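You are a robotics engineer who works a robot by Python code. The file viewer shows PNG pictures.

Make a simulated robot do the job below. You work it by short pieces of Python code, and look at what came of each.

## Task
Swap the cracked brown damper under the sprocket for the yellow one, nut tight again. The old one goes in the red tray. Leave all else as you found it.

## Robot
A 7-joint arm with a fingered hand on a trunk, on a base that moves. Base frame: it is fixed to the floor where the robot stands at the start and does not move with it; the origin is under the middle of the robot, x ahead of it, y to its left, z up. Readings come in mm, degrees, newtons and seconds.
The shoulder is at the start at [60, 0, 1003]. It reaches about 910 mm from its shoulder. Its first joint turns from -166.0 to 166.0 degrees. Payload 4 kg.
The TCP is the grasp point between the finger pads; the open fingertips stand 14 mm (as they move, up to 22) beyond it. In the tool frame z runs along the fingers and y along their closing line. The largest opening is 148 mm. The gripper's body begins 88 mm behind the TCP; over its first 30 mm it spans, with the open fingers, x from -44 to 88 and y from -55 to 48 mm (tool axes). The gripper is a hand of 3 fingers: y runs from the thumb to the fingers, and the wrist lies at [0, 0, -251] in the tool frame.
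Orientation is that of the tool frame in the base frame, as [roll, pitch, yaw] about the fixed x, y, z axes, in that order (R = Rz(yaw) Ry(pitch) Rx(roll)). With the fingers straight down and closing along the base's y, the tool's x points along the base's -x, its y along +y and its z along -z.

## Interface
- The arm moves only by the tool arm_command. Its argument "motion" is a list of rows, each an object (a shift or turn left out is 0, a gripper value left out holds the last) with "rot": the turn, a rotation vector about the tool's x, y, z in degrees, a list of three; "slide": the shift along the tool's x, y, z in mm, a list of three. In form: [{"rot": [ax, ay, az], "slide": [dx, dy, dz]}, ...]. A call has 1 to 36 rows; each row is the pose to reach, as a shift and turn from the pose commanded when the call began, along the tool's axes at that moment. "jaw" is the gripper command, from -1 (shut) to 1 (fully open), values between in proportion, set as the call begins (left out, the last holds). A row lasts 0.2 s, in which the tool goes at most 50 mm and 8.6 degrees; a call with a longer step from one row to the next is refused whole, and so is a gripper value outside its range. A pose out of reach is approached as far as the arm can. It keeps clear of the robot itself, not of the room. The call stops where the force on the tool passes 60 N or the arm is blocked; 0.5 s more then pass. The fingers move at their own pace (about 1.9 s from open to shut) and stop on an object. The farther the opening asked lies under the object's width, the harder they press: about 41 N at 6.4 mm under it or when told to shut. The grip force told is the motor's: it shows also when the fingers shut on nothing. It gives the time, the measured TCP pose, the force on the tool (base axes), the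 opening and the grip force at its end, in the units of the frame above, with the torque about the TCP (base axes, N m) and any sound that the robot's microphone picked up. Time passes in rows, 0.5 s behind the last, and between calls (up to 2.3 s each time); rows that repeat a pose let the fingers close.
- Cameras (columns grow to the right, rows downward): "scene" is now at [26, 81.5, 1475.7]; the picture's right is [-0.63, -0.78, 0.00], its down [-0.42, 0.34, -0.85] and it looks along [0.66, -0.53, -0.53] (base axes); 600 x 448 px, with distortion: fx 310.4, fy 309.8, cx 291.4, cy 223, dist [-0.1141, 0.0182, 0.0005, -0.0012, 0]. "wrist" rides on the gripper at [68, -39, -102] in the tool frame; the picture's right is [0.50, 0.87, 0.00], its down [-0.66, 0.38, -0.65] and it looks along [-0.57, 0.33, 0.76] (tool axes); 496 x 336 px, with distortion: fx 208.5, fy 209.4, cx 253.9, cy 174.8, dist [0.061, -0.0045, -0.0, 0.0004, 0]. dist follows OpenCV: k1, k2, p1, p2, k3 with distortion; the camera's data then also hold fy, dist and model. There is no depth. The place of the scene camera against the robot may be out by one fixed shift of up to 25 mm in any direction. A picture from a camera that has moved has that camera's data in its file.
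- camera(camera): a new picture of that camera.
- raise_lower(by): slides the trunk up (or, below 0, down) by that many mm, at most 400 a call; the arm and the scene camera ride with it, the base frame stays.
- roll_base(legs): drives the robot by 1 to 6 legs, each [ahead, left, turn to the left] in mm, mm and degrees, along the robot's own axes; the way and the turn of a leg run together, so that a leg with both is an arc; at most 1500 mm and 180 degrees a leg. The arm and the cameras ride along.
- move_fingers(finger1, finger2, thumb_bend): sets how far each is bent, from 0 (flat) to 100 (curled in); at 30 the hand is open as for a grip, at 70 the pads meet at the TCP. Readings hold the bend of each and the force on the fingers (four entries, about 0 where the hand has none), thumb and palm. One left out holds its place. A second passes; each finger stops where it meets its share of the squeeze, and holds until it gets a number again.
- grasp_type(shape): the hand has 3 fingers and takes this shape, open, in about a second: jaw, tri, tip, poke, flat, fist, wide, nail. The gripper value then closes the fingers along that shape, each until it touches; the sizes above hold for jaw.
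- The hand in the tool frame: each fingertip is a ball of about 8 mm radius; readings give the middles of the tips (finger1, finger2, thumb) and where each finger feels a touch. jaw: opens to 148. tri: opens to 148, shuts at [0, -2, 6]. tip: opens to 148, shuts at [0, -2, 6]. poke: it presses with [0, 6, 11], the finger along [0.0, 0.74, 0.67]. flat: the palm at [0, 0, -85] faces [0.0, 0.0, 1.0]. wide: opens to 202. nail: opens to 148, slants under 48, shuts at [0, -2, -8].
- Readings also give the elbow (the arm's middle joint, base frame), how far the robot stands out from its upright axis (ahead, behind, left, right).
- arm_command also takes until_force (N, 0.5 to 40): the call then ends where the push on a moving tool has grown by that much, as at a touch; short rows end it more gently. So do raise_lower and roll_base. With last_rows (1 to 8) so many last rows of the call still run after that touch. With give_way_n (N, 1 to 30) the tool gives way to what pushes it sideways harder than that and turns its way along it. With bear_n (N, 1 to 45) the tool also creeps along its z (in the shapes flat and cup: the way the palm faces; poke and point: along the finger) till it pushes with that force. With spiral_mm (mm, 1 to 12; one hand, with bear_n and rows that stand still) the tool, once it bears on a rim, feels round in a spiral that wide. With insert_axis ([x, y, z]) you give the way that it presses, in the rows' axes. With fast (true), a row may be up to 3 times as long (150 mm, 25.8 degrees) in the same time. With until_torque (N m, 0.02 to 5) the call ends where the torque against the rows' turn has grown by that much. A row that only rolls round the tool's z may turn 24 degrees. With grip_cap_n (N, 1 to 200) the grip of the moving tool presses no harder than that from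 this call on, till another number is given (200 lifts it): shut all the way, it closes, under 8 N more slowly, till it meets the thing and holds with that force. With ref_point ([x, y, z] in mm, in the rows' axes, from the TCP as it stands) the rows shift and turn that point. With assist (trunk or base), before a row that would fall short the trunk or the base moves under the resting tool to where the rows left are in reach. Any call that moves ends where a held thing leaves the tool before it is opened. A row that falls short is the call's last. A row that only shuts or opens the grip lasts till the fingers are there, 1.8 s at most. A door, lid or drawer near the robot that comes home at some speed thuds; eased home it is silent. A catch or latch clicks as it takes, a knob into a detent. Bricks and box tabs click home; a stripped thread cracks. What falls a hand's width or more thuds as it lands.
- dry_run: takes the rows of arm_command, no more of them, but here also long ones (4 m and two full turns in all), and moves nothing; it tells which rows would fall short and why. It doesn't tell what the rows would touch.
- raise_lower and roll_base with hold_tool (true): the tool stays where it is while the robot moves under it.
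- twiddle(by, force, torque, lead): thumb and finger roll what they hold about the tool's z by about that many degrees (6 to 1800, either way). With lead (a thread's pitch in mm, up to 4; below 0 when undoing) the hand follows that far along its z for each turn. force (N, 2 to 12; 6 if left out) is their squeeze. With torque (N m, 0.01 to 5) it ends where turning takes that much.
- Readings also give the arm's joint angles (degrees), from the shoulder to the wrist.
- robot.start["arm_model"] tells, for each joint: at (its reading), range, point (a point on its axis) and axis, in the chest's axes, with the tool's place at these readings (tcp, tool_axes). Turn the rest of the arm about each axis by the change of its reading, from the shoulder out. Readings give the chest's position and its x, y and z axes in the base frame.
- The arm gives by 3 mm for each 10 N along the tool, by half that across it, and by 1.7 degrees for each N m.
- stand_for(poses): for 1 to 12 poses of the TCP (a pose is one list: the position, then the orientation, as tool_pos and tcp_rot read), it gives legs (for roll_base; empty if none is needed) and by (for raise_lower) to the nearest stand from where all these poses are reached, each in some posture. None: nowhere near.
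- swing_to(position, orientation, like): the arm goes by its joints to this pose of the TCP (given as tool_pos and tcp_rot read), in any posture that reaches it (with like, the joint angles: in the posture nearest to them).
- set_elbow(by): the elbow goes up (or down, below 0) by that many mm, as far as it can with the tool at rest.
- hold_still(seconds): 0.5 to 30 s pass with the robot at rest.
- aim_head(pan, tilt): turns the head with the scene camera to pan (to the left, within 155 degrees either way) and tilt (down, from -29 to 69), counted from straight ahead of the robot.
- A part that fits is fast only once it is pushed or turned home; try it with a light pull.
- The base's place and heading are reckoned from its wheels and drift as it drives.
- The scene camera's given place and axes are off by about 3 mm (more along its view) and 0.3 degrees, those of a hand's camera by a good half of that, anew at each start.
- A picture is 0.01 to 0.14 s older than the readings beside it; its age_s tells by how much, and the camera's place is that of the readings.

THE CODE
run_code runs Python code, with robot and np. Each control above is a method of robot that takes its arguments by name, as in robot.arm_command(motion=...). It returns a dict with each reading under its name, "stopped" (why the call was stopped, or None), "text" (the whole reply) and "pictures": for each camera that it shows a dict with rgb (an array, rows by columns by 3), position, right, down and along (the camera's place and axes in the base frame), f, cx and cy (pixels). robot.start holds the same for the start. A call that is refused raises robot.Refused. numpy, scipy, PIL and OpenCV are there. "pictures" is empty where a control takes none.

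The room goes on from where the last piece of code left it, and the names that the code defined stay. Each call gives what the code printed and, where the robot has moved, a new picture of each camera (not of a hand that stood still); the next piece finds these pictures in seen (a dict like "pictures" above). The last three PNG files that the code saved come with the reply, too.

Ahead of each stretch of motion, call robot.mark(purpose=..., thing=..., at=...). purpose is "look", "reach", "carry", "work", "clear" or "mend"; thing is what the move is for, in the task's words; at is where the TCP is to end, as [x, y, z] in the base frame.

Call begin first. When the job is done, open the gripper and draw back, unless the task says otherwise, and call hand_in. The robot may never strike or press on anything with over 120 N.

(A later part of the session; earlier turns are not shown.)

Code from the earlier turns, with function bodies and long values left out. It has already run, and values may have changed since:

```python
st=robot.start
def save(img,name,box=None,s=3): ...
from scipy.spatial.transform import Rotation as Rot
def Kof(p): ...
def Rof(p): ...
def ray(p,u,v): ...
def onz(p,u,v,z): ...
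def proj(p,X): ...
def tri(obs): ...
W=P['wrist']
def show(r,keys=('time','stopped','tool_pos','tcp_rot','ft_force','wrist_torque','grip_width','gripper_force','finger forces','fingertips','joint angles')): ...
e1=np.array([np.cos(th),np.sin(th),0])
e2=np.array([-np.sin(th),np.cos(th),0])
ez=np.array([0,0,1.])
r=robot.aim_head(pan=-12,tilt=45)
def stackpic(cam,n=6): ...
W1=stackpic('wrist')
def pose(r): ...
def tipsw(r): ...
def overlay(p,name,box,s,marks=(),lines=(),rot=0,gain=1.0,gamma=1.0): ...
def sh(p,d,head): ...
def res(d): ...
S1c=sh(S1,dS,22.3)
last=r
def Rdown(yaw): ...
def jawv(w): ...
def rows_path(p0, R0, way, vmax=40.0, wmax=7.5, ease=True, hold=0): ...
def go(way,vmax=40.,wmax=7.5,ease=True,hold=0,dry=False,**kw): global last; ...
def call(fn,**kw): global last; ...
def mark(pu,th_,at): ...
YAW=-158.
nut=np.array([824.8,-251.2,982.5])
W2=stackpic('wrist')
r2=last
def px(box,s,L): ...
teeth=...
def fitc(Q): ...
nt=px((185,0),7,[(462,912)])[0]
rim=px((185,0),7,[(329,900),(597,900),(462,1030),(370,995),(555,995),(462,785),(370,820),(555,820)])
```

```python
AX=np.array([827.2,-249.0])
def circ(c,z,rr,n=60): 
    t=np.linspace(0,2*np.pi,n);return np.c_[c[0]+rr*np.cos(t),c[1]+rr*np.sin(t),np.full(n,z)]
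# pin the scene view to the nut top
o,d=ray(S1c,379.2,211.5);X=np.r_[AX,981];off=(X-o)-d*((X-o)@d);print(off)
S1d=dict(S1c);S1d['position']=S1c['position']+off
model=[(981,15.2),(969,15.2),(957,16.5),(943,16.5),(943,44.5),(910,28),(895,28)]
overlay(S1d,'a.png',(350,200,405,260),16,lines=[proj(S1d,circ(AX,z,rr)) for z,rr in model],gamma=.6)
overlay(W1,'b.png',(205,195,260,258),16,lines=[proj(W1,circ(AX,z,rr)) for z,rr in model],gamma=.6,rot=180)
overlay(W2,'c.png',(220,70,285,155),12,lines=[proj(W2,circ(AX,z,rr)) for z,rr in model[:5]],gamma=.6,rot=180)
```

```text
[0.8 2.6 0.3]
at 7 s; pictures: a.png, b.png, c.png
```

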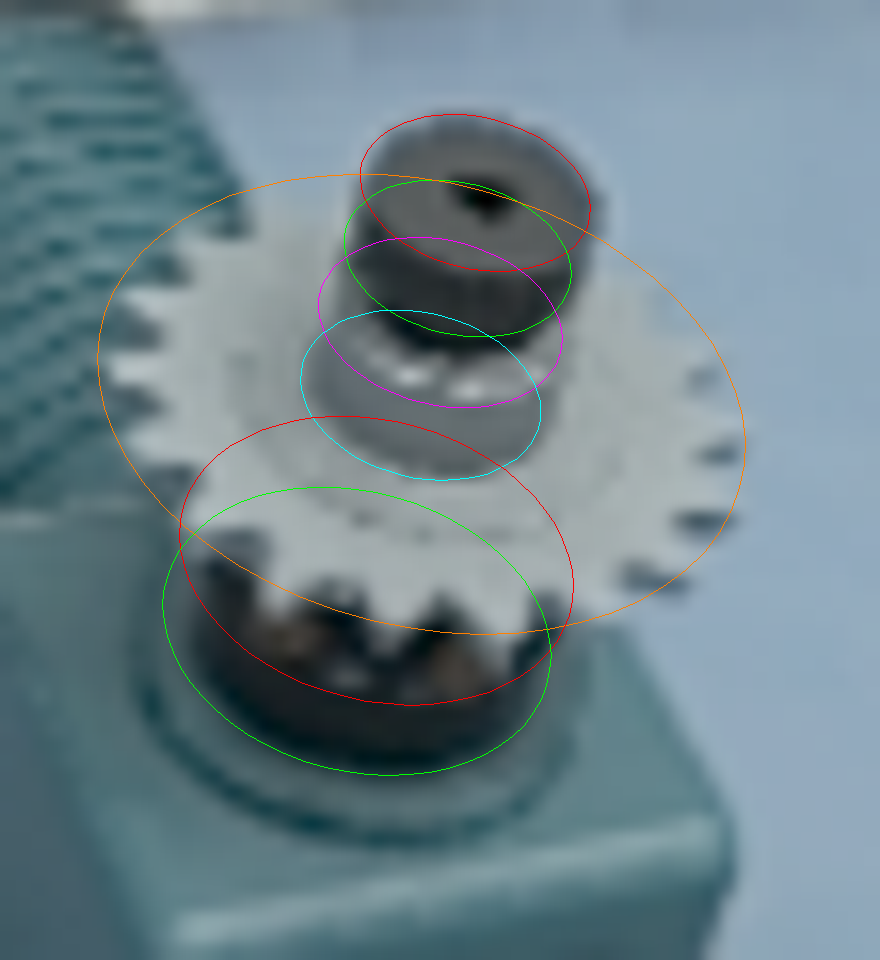

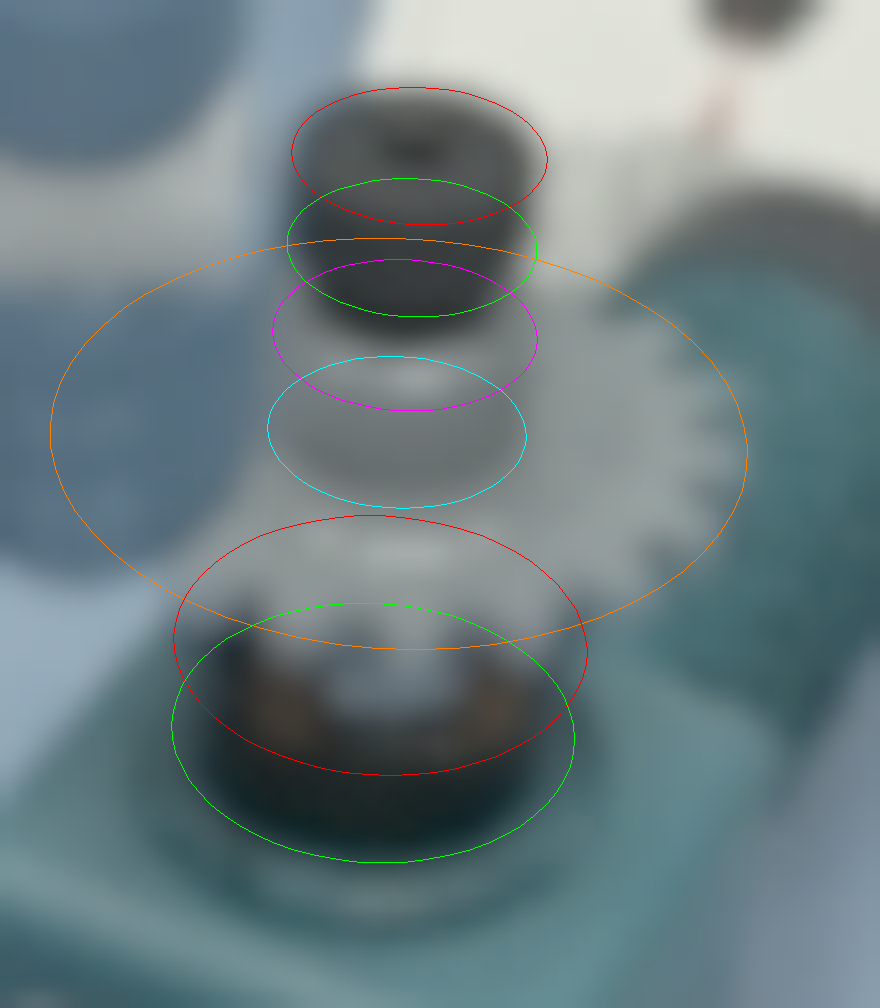

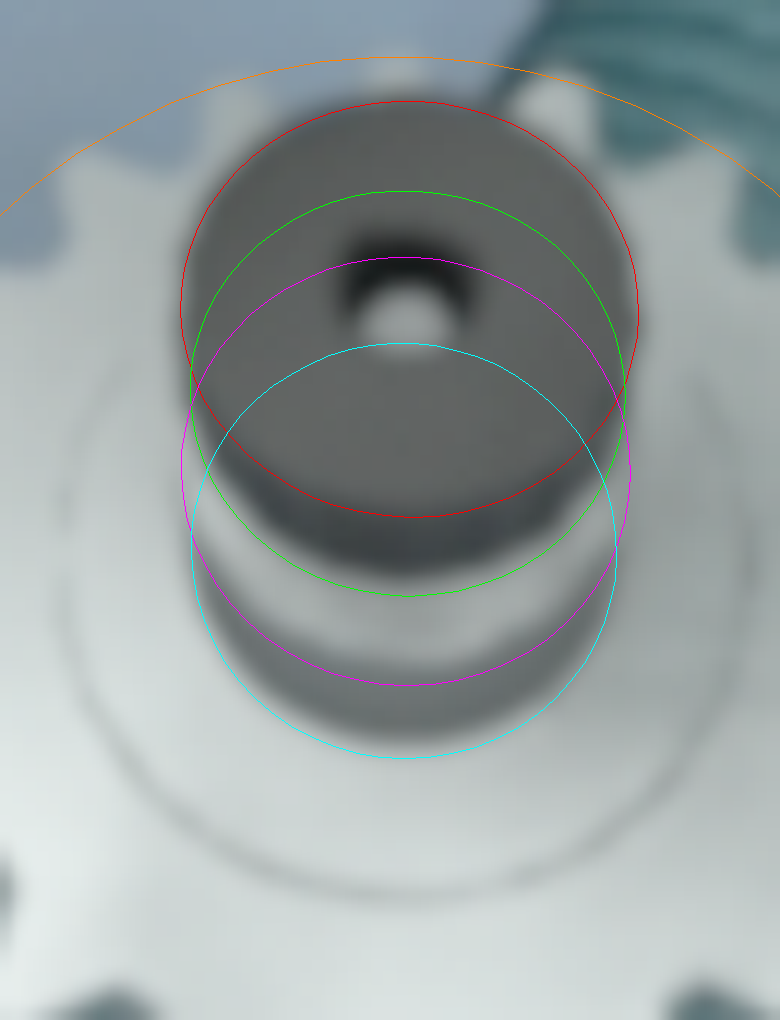

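```python
mark('reach','nut',np.r_[AX,981])
go([(np.r_[AX,1005],Rdown(YAW)),(np.r_[AX,981],Rdown(YAW))],vmax=14,jaw=jawv(44),hold=1)
W3=stackpic('wrist');r3=last
overlay(W3,'a.png',(165,85,345,235),6,marks=proj(W3,tipsw(last)),lines=[proj(W3,circ(AX,z,rr)) for z,rr in [(981,15.2),(971,15.2),(958,16),(943,16),(943,44.5)]],gamma=.7)
```

```text
time:8.9 | stopped:None | tool_pos:[828.2, -249.6, 979.3] | tcp_rot:[180.0, -0.2, -158.3] | ft_force:[-0.2, -0.2, -0.6] | wrist_torque:[0.04, -0.02, -0.04] | grip_width:43.2 | gripper_force:0.0 | finger forces:[0.0, 0.1, 0.0, 0.0, 0.0, 0.0] | fingertips:[[26.2, 14.7, 6.4], [-25.5, 15.1, 6.4], [0.3, -29.3, 6.3]] | joint angles:[-16.6, 19.4, -46.6, 97.7, 14.9, 69.4, -123.2]
   >> joints allow a turn about the tool's z of: [330.0, -50.0]
at 9 s; pictures: scene, wrist, a.png
```

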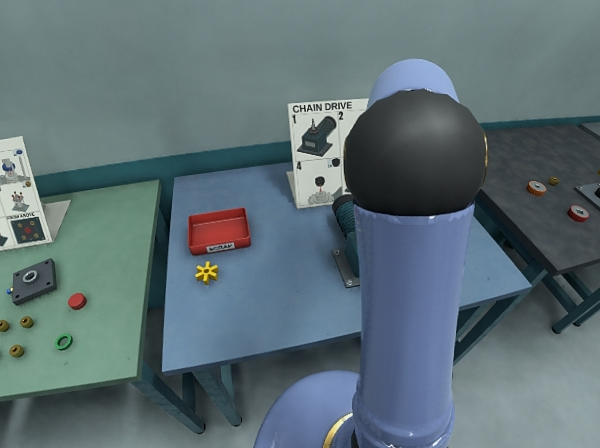

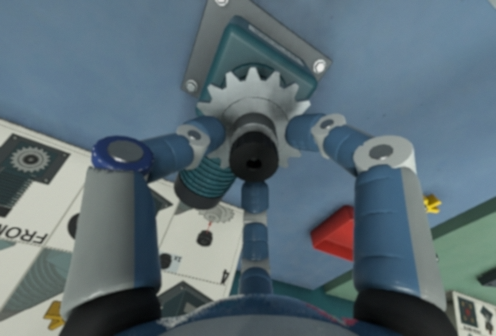

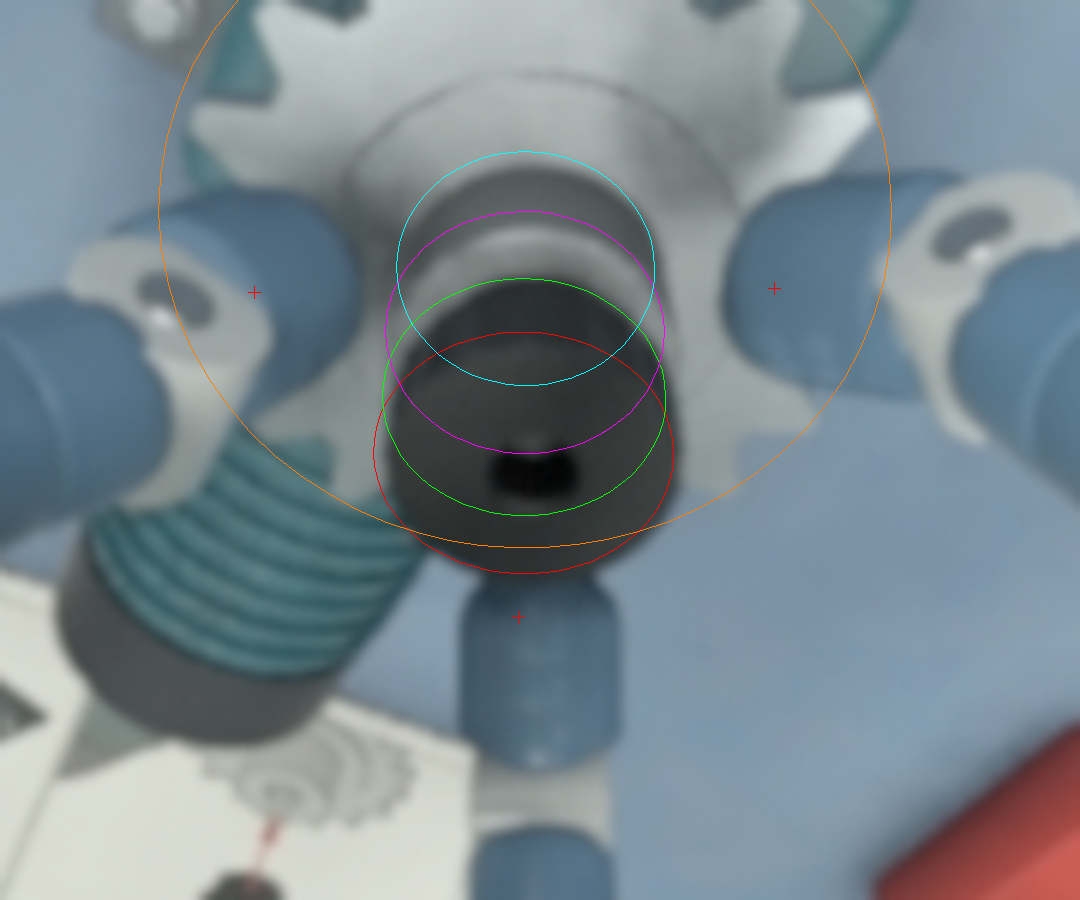

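```python
np.set_printoptions(precision=2,suppress=True)
for p,rr in [(W,st),(W1,r),(W2,r2),(W3,r3),(seen['wrist'],r3),(r3['pictures'].get('wrist',W3),r3)]:
    t,R=pose(rr);print(R.T@(p['position']-t),Rot.from_matrix(R.T@Rof(p)).as_rotvec(degrees=True),p['position'],p['age_s'])
for i in range(3):
    q=robot.camera(camera='wrist');print(q['pictures']['wrist']['position'],q['pictures']['wrist']['along'])
print(q['text']);print(r3['text'])
```

```text
[  66.6   -40.48 -103.33] [-37.07 -21.37  57.36] [ 127.3 -303.8 1192.2] 0.032
[  68.13  -38.76 -104.32] [-36.99 -21.2   57.4 ] [ 571.1 -515.5 1193.6] 0.018
[  68.03  -38.26 -103.52] [-36.88 -21.18  57.43] [ 774.9 -312.  1130.7] 0.043
[  68.26  -36.48 -103.06] [-37.   -21.43  57.29] [ 778.6 -308.6 1082.6] 0.03
[  68.26  -36.48 -103.06] [-37.   -21.43  57.29] [ 778.6 -308.6 1082.6] 0.03
[  68.26  -36.48 -103.06] [-37.   -21.43  57.29] [ 778.6 -308.6 1082.6] 0.03
[ 778.6 -308.6 1082.6] [ 0.4   0.51 -0.76]
[ 778.6 -308.6 1082.6] [ 0.4   0.51 -0.76]
[ 778.6 -308.6 1082.6] [ 0.4   0.51 -0.76]
taken
time: 8.9
tool_pos: [828.2, -249.6, 979.3]
tcp_rot: [180.0, -0.2, -158.3]
ft_force: [-0.2, -0.2, -0.6]
wrist_torque: [0.04, -0.02, -0.04]
grip_width: 43.2
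gripper_force: 0.0
shape: tip
bend: [58.0, 58.0, 58.0]
finger forces: [0.0, 0.1, 0.0, 0.0, 0.0, 0.0]
fingertips: [[26.2, 14.7, 6.4], [-25.5, 15.1, 6.4], [0.3, -29.3, 6.3]]
joint angles: [-16.6, 19.4, -46.6, 97.7, 14.9, 69.4, -123.2]
elbow: [514.2, -195.1, 1312.4]
joints allow a turn about the tool's z of: [330.0, -50.0]
trunk travel left (down, up): [-438.0, 152.0]
robot x, y, heading: [338.9, -282.5, 22.3]
stands out: [529.0, 333.0, 323.0, 327.0]
chest position: [339.4, -281.6, 1003.8]
chest axes: [[0.9259, 0.3779, 0.0], [-0.3779, 0.9259, 0.0001], [0.0001, -0.0001, 1.0]]
head pan, tilt: [-12.1, 45.1]
at 9 s; pictures: none, as the robot has not moved
```

```python
mark('work','nut',np.r_[AX,982])
call('twiddle',by=-360,force=10,lead=-1.5)
W4=stackpic('wrist');r4=last
print(W4['position'])
overlay(W4,'a.png',(165,85,345,235),6,marks=proj(W4,tipsw(last)),lines=[proj(W4,circ(AX,z,rr)) for z,rr in [(981,15.2),(971,15.2),(958,16),(943,16),(943,44.5)]],gamma=.7)
```

```text
time:40.0 | stopped:None | tool_pos:[829.6, -248.1, 980.1] | tcp_rot:[179.9, -0.3, -158.0] | ft_force:[0.4, 0.5, -0.4] | wrist_torque:[0.05, 0.01, 0.01] | grip_width:35.0 | gripper_force:0.0 | finger forces:[0.1, 0.0, 0.0, 0.0, 0.0, 0.0] | fingertips:[[21.9, 13.9, 6.1], [-22.9, 13.3, 6.0], [0.0, -26.0, 6.4]] | joint angles:[1.2, 16.1, -23.6, 97.0, 6.8, 68.7, -116.4]
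   >> mean force: [-0.22, -0.11, -0.09] / fingers rolled: -360.0 / strokes: 3
[ 782.4 -310.  1083.9]
at 40 s; pictures: scene, wrist, a.png
```

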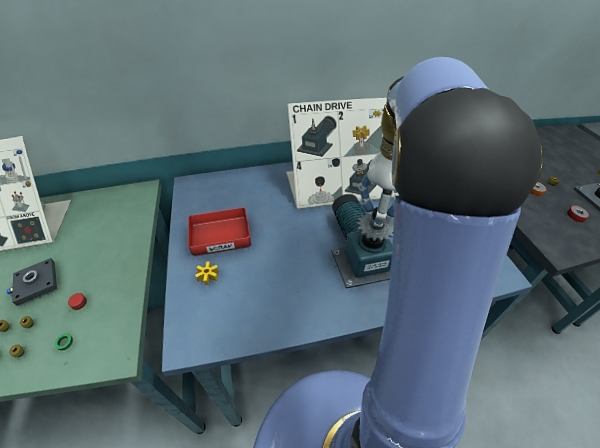

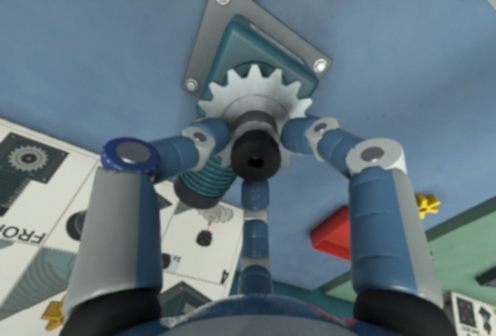

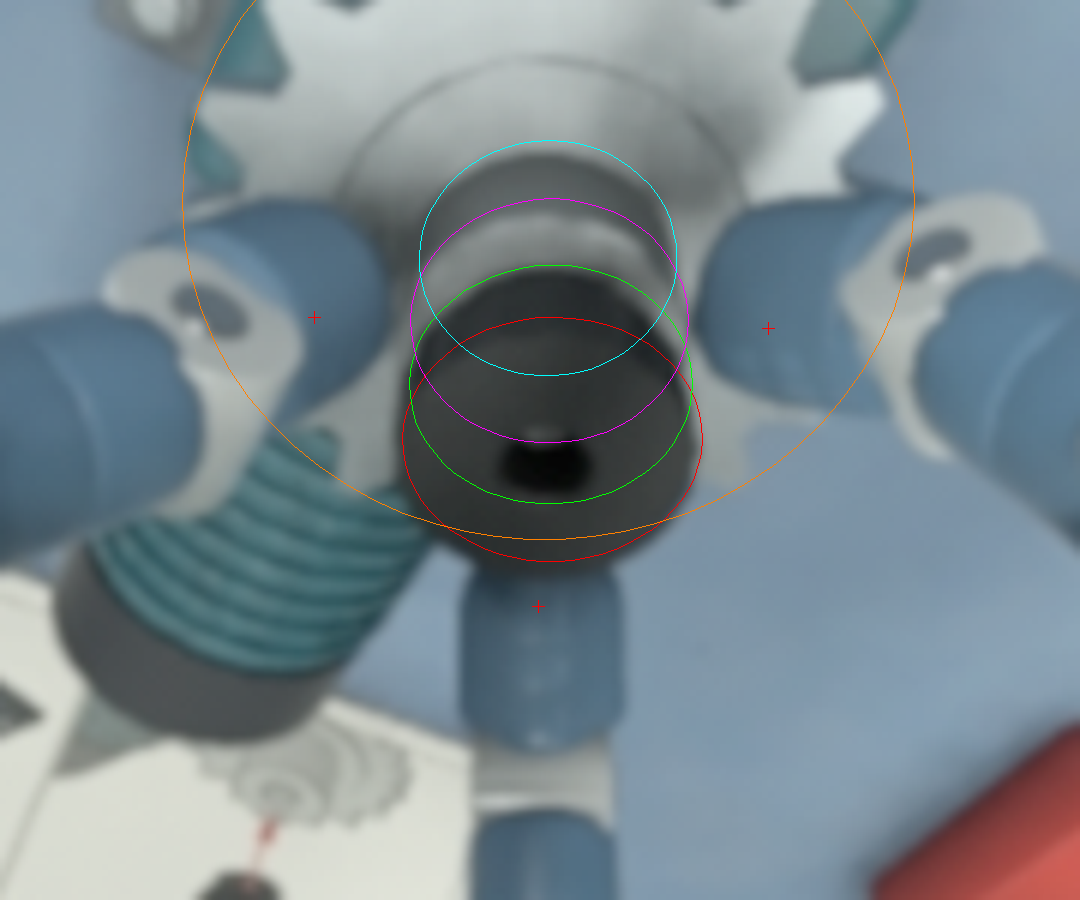

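```python
from scipy.ndimage import map_coordinates,gaussian_filter1d
def prof(p,u0,w=3):
    g=p['rgb'].astype(float).mean(2);vs=np.arange(85,190,.1)
    a=np.mean([map_coordinates(g,[vs,np.full_like(vs,u0+k)],order=3) for k in range(-w,w+1)],0)
    da=np.gradient(gaussian_filter1d(a,3))*10
    idx=[i for i in range(1,len(vs)-1) if abs(da[i])>2.5 and abs(da[i])>=abs(da[i-1]) and abs(da[i])>abs(da[i+1])]
    return [(round(vs[i],1),round(da[i],1)) for i in idx]
for p,u in((W3,253.5),(W4,255.5)): print([(float(a),float(b)) for a,b in prof(p,u)])
S4=stackpic('scene')
overlay(S4,'a.png',(335,150,415,270),9,gamma=.7)
```

```text
[(96.0, -11.1), (98.1, 9.4), (101.5, -2.5), (105.2, -2.7), (112.1, -27.9), (122.5, 26.5), (125.2, -14.1), (130.7, -24.3), (141.7, 4.1), (156.8, 2.6), (160.3, -12.2), (167.7, 11.1), (170.7, -3.5), (182.2, 5.1), (186.2, 5.1)]
[(93.4, -17.1), (95.6, 11.7), (102.8, -2.8), (106.0, -4.4), (109.8, -34.5), (120.4, 18.8), (124.3, -5.5), (129.2, -26.3), (140.4, 2.9), (155.8, 5.6), (158.4, -15.2), (166.8, 10.6), (181.4, 7.5), (186.0, 4.2), (189.0, 3.8)]
at 40 s; pictures: a.png
```

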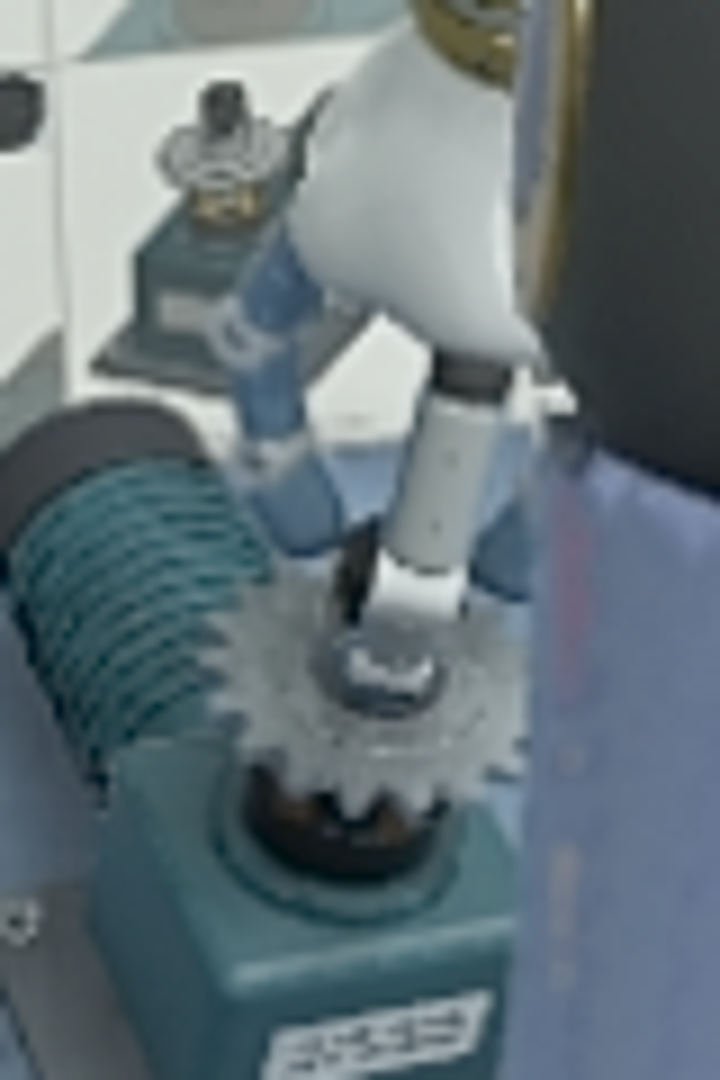

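```python
mark('work','nut',np.r_[AX,988])
call('twiddle',by=-1800,force=10,lead=-1.25)
print(last['text'])
W5=stackpic('wrist');r5=last
print(W5['position'])
overlay(W5,'a.png',(165,70,345,235),6,lines=[proj(W5,circ(AX,z,rr)) for z,rr in [(958,16),(943,16)]],gamma=.7)
```

```text
time:111.8 | stopped:None | tool_pos:[829.6, -247.8, 982.3] | tcp_rot:[179.0, -0.7, -117.9] | ft_force:[0.4, 0.3, 1.1] | wrist_torque:[0.0, -0.04, -0.01] | grip_width:34.4 | gripper_force:0.1 | finger forces:[0.0, 0.0, 0.0, 0.0, 0.0, 0.1] | fingertips:[[22.9, 13.8, 5.6], [-22.9, 13.3, 6.0], [0.0, -26.0, 6.4]] | joint angles:[23.8, 15.5, 3.8, 95.9, -1.2, 69.8, -149.5]
   >> mean force: [0.13, -0.03, 0.06] / fingers rolled: -940.0 / strokes: 6
time: 111.8
tool_pos: [829.6, -247.8, 982.3]
tcp_rot: [179.0, -0.7, -117.9]
ft_force: [0.4, 0.3, 1.1]
mean force: [0.13, -0.03, 0.06]
wrist_torque: [0.0, -0.04, -0.01]
grip_width: 34.4
gripper_force: 0.1
shape: tip
bend: [60.0, 60.0, 61.0]
finger forces: [0.0, 0.0, 0.0, 0.0, 0.0, 0.1]
fingertips: [[22.9, 13.8, 5.6], [-22.9, 13.3, 6.0], [0.0, -26.0, 6.4]]
joint angles: [23.8, 15.5, 3.8, 95.9, -1.2, 69.8, -149.5]
elbow: [522.2, -262.7, 1318.2]
trunk travel left (down, up): [-438.0, 152.0]
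robot x, y, heading: [338.9, -282.5, 22.3]
stands out: [520.0, 333.0, 323.0, 327.0]
chest position: [339.3, -281.4, 1003.8]
chest axes: [[0.9259, 0.3779, -0.0001], [-0.3779, 0.9259, 0.0], [0.0, 0.0, 1.0]]
head pan, tilt: [-12.1, 45.1]
fingers rolled: -940.0
strokes: 6
[ 832.4 -326.  1085.9]
at 112 s; pictures: scene, wrist, a.png
```

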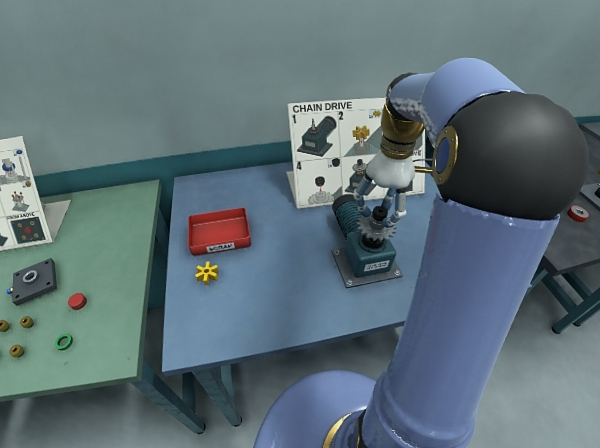

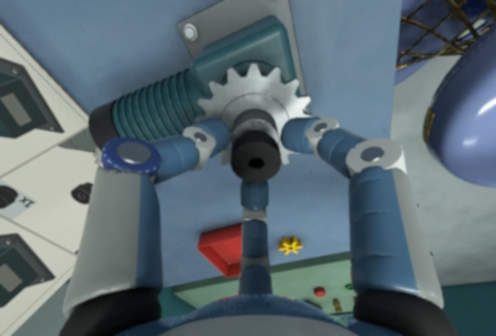

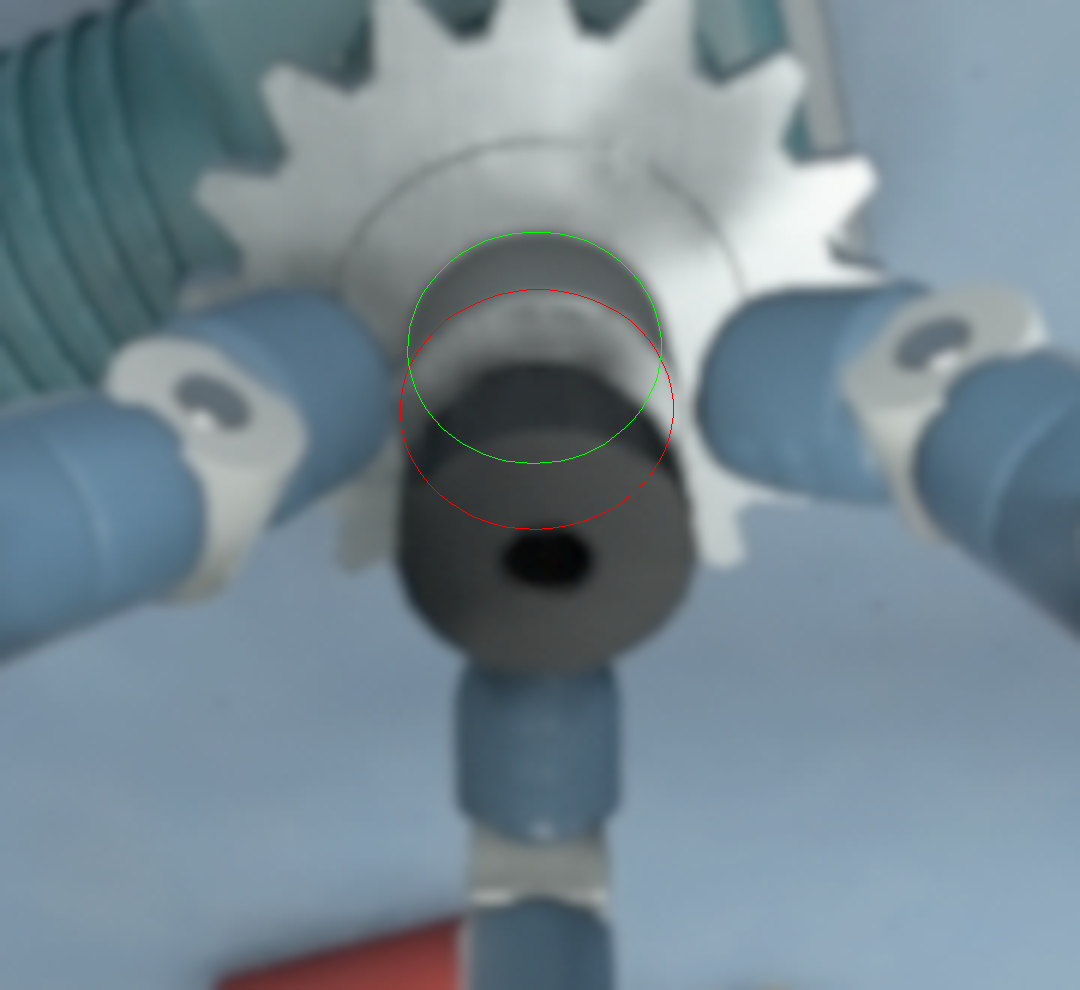

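```python
print([(float(a),float(b)) for a,b in prof(W5,255.5)])
S5=stackpic('scene')
overlay(S5,'b.png',(345,180,415,260),12,gamma=.7)
mark('work','nut',np.r_[AX,988])
call('twiddle',by=-1080,force=10,lead=-1.25)
W6=stackpic('wrist');r6=last
print(W6['position'])
print([(float(a),float(b)) for a,b in prof(W6,255.5)])
overlay(W6,'a.png',(165,70,345,235),6,lines=[proj(W6,circ(AX,z,rr)) for z,rr in [(958,16),(943,16)]],gamma=.7)
S6=stackpic('scene')
overlay(S6,'c.png',(345,180,415,260),12,gamma=.7)
```

```text
[(92.0, -15.4), (94.3, 11.6), (102.6, -8.0), (108.2, -24.9), (118.4, 19.1), (120.8, -9.0), (125.5, -5.8), (129.7, -21.6), (141.3, 7.2), (157.7, -10.5), (167.6, 12.2), (183.6, 3.2), (187.6, 3.7)]
time:129.2 | stopped:it has come off its thread and is still held | tool_pos:[829.8, -249.3, 989.0] | tcp_rot:[179.2, -0.7, -117.8] | ft_force:[0.2, -0.2, -0.8] | wrist_torque:[-0.02, 0.02, 0.0] | grip_width:25.5 | gripper_force:7.1 | finger forces:[7.1, 7.0, 0.0, 0.0, 7.7, 0.0] | fingertips:[[18.1, 11.3, 6.2], [-19.3, 10.8, 5.9], [-0.2, -20.9, 6.4]] | joint angles:[25.2, 15.3, 5.4, 95.2, -1.8, 70.7, -149.3]
   >> touch: [[13.3, 8.3, 5.7], [-15.0, 9.5, 6.1], [-0.3, -15.8, 6.2]] / fingers rolled: -180.0 / strokes: 2 / stopped: it has come off its thread and is still held
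[ 834.6 -326.9 1092.3]
[(85.7, -3.0), (87.1, -2.6), (91.3, -13.5), (93.8, 8.5), (101.6, -3.1), (107.5, -26.5), (117.0, 16.2), (119.5, -4.7), (124.6, -5.0), (128.5, -10.1), (131.2, -13.3), (143.7, 4.1), (160.0, -11.1), (169.9, 11.1), (184.3, 7.6)]
at 129 s; pictures: scene, wrist, b.png, a.png, c.png
```

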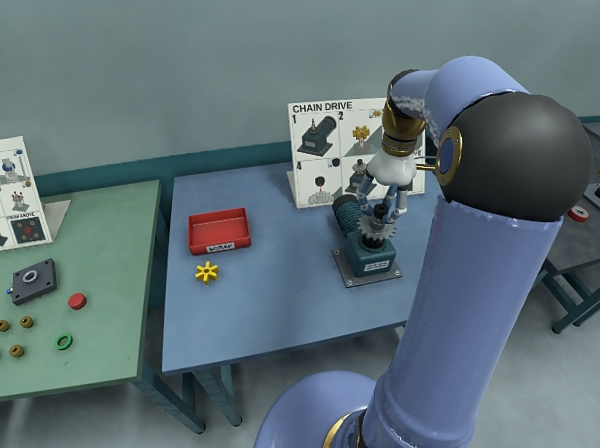

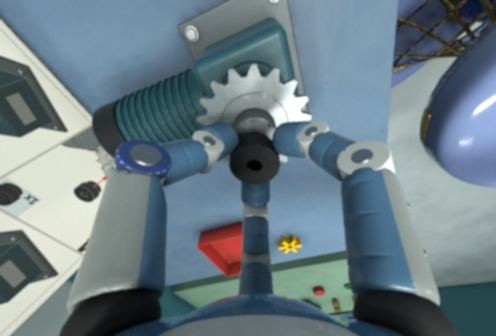

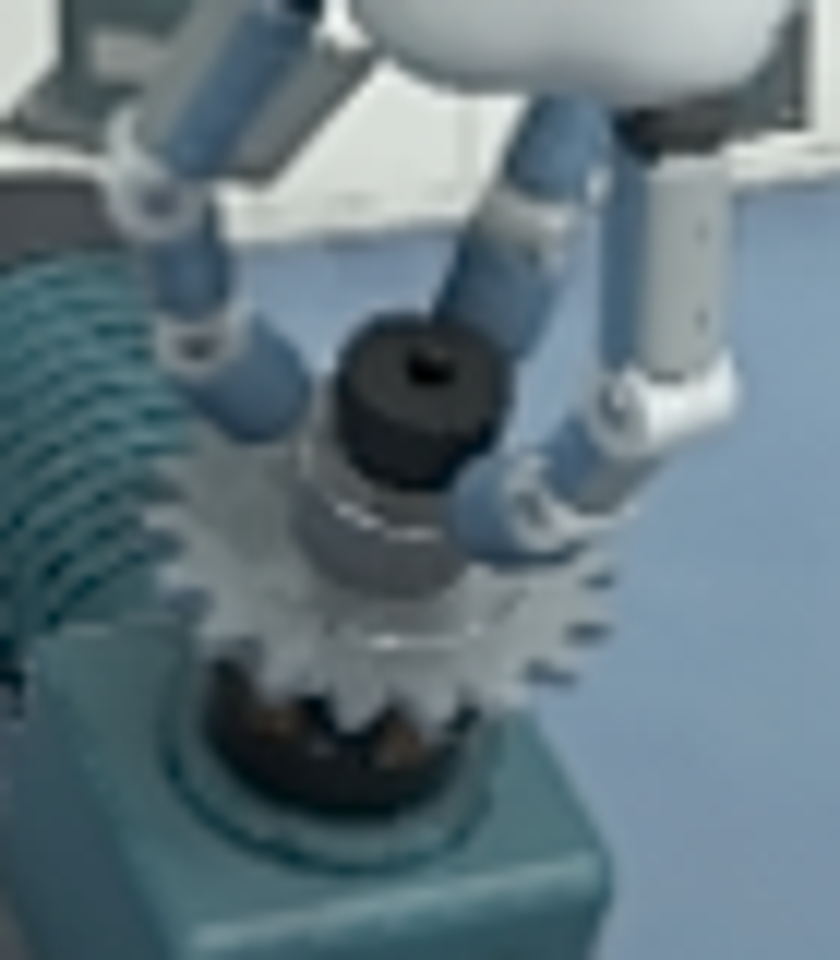

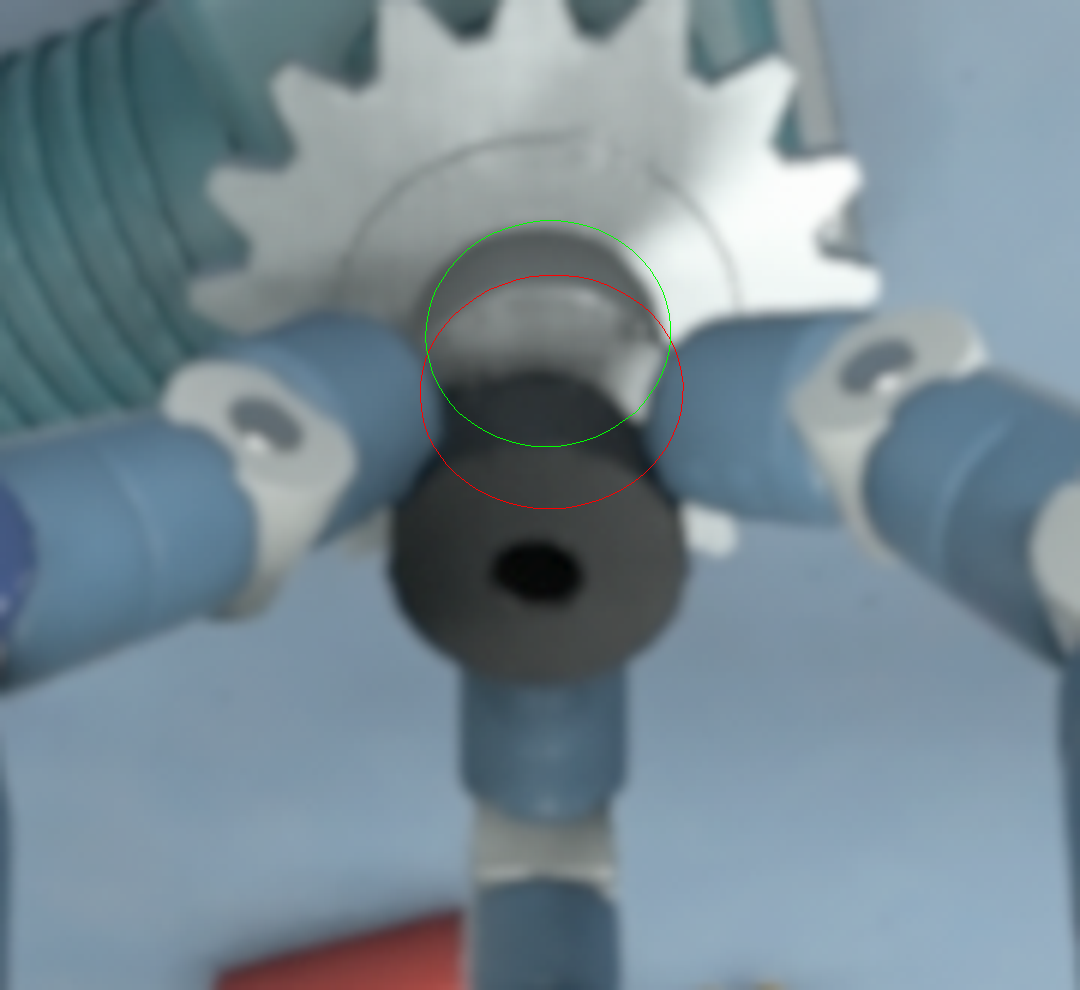

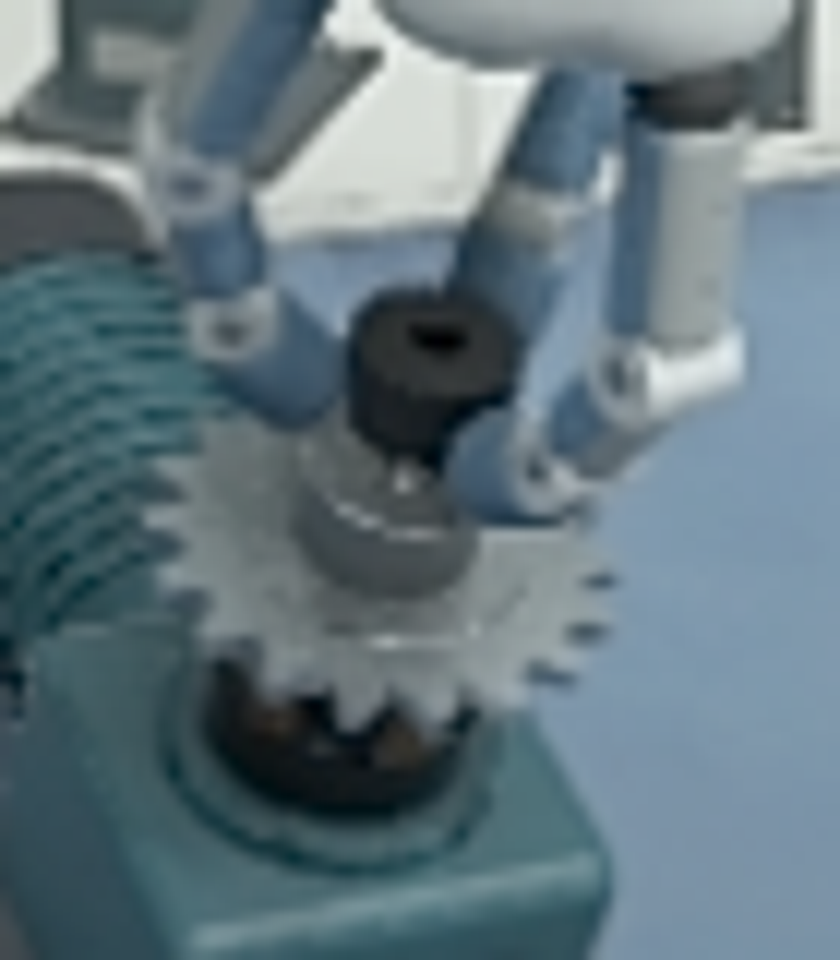

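```python
def ab(a,b,z): return a*e1+b*e2+z*ez
def Rz(d): return Rot.from_euler('z',d,degrees=True).as_matrix()
def flow_rows(p0,R0,pts,R1=None,rad=40.,v0=8.,v1=8.,vmax=44.,acc=9.,slow0=0.,slow1=0.,rwin=(0.,1.),hold=0):
    Ps=[np.array(p0,float)]+[np.array(p,float) for p in pts];C=[Ps[0]]
    rads=rad if hasattr(rad,'__len__') else [rad]*len(Ps)
    for i in range(1,len(Ps)-1):
        a=Ps[i-1]-Ps[i];b=Ps[i+1]-Ps[i];la=np.linalg.norm(a);lb=np.linalg.norm(b)
        A=Ps[i]+a/la*min(rads[i-1],la*(.5 if i>1 else .95));B=Ps[i]+b/lb*min(rads[i-1],lb*(.5 if i<len(Ps)-2 else .95))
        C+=[(1-t)**2*A+2*t*(1-t)*Ps[i]+t*t*B for t in np.linspace(0,1,15)]
    C.append(Ps[-1]);C=np.array(C);s=np.r_[0,np.cumsum(np.linalg.norm(np.diff(C,axis=0),axis=1))];L=s[-1]
    R1=R0 if R1 is None else R1;rv=Rot.from_matrix(R0.T@R1).as_rotvec(degrees=True)
    g=np.linspace(0,L,2000)
    v=np.minimum(vmax,np.minimum(np.sqrt(v0**2+2*acc*np.clip(g-slow0,0,None)),np.sqrt(v1**2+2*acc*np.clip(L-g-slow1,0,None))))
    x=np.clip((g/L-rwin[0])/(rwin[1]-rwin[0]),0,1);fr=x*x*(3-2*x)
    v=np.minimum(v,7.8/np.maximum(np.linalg.norm(rv)*np.gradient(fr,g),1e-9))
    T=np.r_[0,np.cumsum(np.diff(g)/v[1:])];n=int(np.ceil(T[-1]));rows=[]
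    for t in np.linspace(0,T[-1],n+1)[1:]:
        q=np.interp(t,T,g);p=np.array([np.interp(q,s,C[:,k]) for k in range(3)])
        rows.append(dict(slide=[float(x) for x in R0.T@(p-p0)],rot=[float(x) for x in rv*np.interp(q,g,fr)]))
    return rows+[rows[-1]]*hold
def flow(pts,R1=None,dry=False,cmd={},**kw):
    global last
    p0,R0=pose(last);rows=flow_rows(p0,R0,pts,R1,**kw)
    if dry: return len(rows),robot.dry_run(motion=rows)['text']
    last=robot.arm_command(motion=rows,**cmd);show(last);return last
p0,R0=pose(last)
NUTP=ab(725,-365,0)
pts=[p0+[0,0,42],ab(705,-410,1020),NUTP+[0,0,960],NUTP+[0,0,850]]
print(flow(pts,dry=True,rad=[20,50,50],slow0=15))
mark('carry','nut',NUTP+[0,0,818])
flow(pts,rad=[20,50,50],slow0=15,hold=1)
W7=stackpic('wrist');S7=stackpic('scene');r7=last
overlay(S7,'a.png',(270,190,415,300),8,gamma=.7)
overlay(W7,'b.png',(0,0,496,336),2.4,gamma=.8)
```

```text
(13, 'every row is in reach\nfingertips at the last pose, as now bent (base frame): [[790.0, -80.0, 844.0], [807.0, -47.0, 843.0], [826.0, -79.0, 843.0]]')
time:132.3 | stopped:None | tool_pos:[807.7, -70.0, 850.7] | tcp_rot:[179.2, -0.7, -117.8] | ft_force:[-0.1, 0.1, -1.2] | wrist_torque:[0.02, -0.01, 0.03] | grip_width:26.7 | gripper_force:28.2 | finger forces:[28.9, 29.7, 0.1, 0.1, 30.2, 0.0] | fingertips:[[17.1, 10.8, 4.2], [-17.4, 11.8, 5.4], [-0.3, -19.8, 5.1]] | joint angles:[7.2, 28.4, 12.3, 102.7, -7.3, 50.9, -121.6]
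   >> touch: [[13.4, 8.7, 5.3], [-14.8, 9.1, 6.7], [0.1, -15.0, 5.0]] / joints allow a turn about the tool's z of: [350.0, -90.0]
at 132 s; pictures: scene, wrist, a.png, b.png
```

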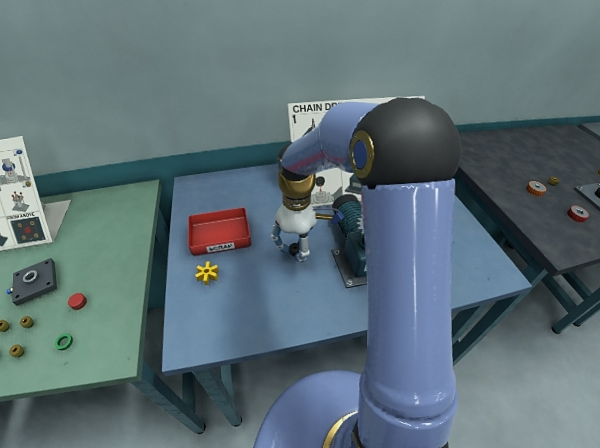

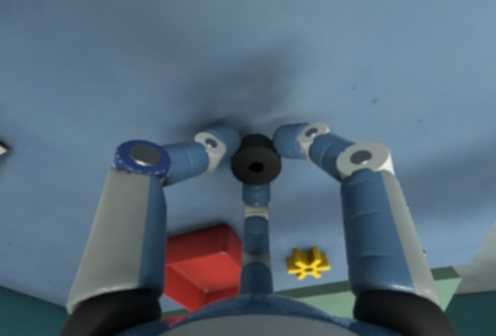

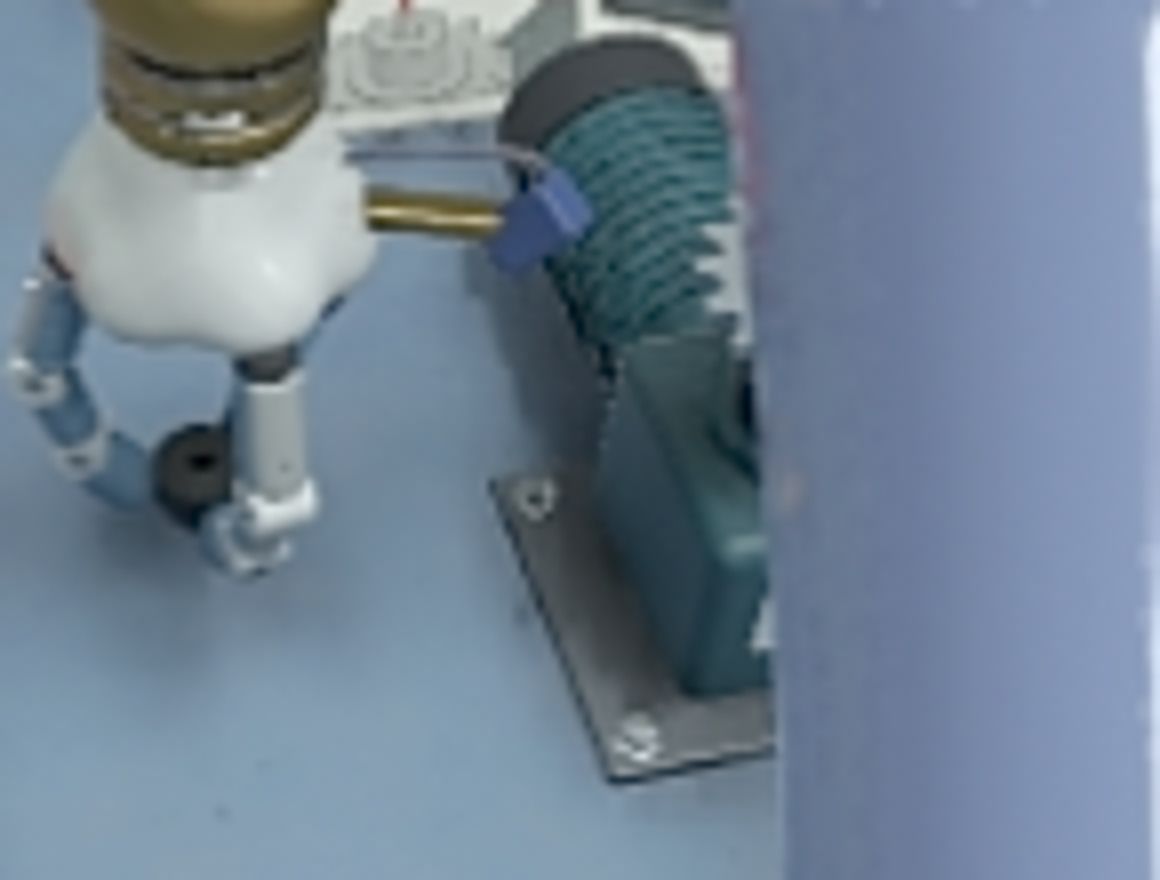

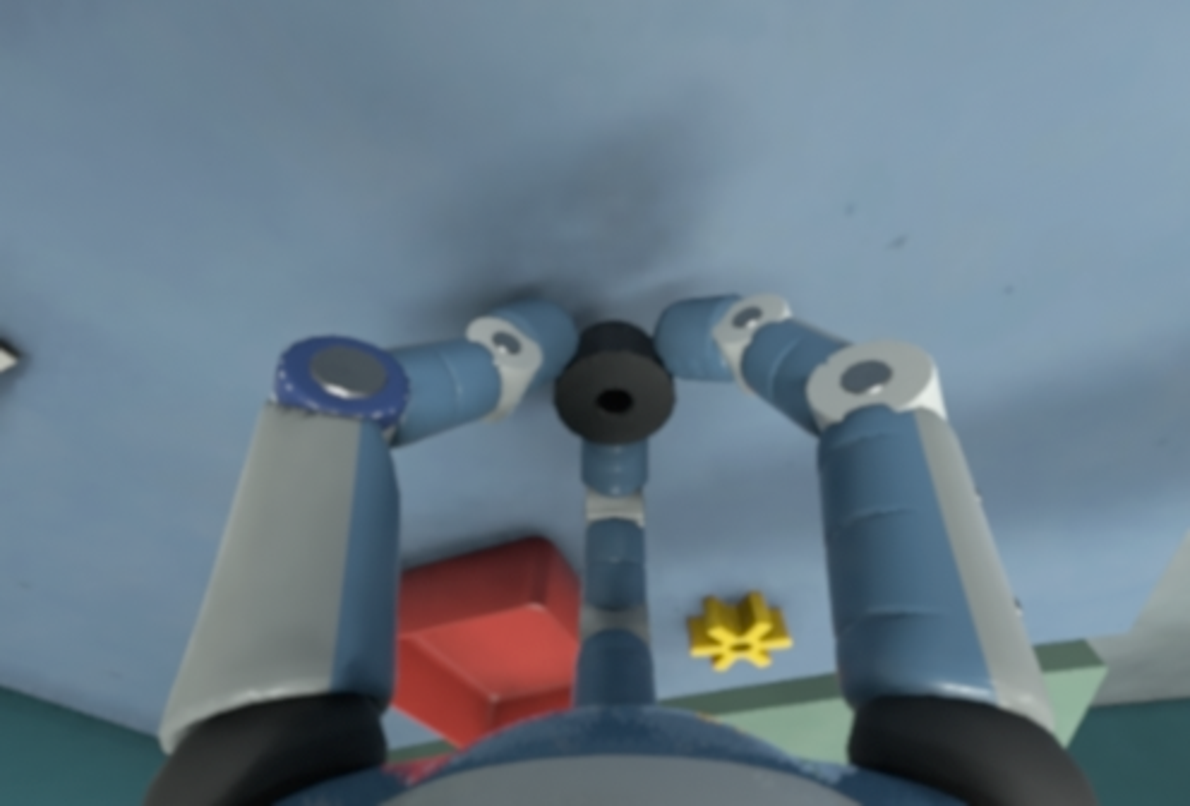

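```python
def rel(d,step=4.,hold=0,rotz=0.,**kw):
    global last
    p0,R0=pose(last);d=np.array(d,float);n=max(1,int(np.ceil(max(np.linalg.norm(d)/step,abs(rotz)/7.))))
    rows=[dict(slide=[float(x) for x in R0.T@(d*(i+1)/n)],rot=[float(x) for x in R0.T@ez*rotz*(i+1)/n]) for i in range(n)]
    last=robot.arm_command(motion=rows+[rows[-1]]*hold,**kw);show(last);return last
def grip(w,n=1,**kw):
    global last
    last=robot.arm_command(motion=[dict(slide=[0,0,0],rot=[0,0,0])]*n,jaw=jawv(w),**kw);show(last);return last
rel([0,0,-42],step=3,until_force=3)
W8=stackpic('wrist');r8=last;print(W8['position'])
overlay(W8,'a.png',(165,70,345,235),6,gamma=.7)
```

```text
time:135.5 | stopped:stopped in row 13: the force on the tool changed by as much as was asked; the commanded pose now lies on the row's line, as far along as the tool got | tool_pos:[808.9, -69.6, 815.0] | tcp_rot:[179.2, -0.7, -117.8] | ft_force:[-0.6, 0.2, -0.1] | wrist_torque:[0.01, -0.02, 0.02] | grip_width:26.4 | gripper_force:34.7 | finger forces:[32.7, 33.5, 0.1, 0.1, 33.2, 0.0] | fingertips:[[17.1, 10.8, 4.2], [-17.7, 11.0, 5.3], [-0.3, -19.8, 5.1]] | joint angles:[6.9, 31.9, 11.9, 104.1, -8.5, 46.0, -120.7]
   >> touch: [[12.3, 7.9, 4.6], [-14.2, 8.9, 5.1], [0.1, -14.5, 5.4]] / joints allow a turn about the tool's z of: [350.0, -90.0] / stopped in row 13: the force on the tool changed by as much as was asked; the commanded pose now lies on the row's line, as far along as the tool got
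[ 812.5 -147.   920.2]
at 136 s; pictures: scene, wrist, a.png
```

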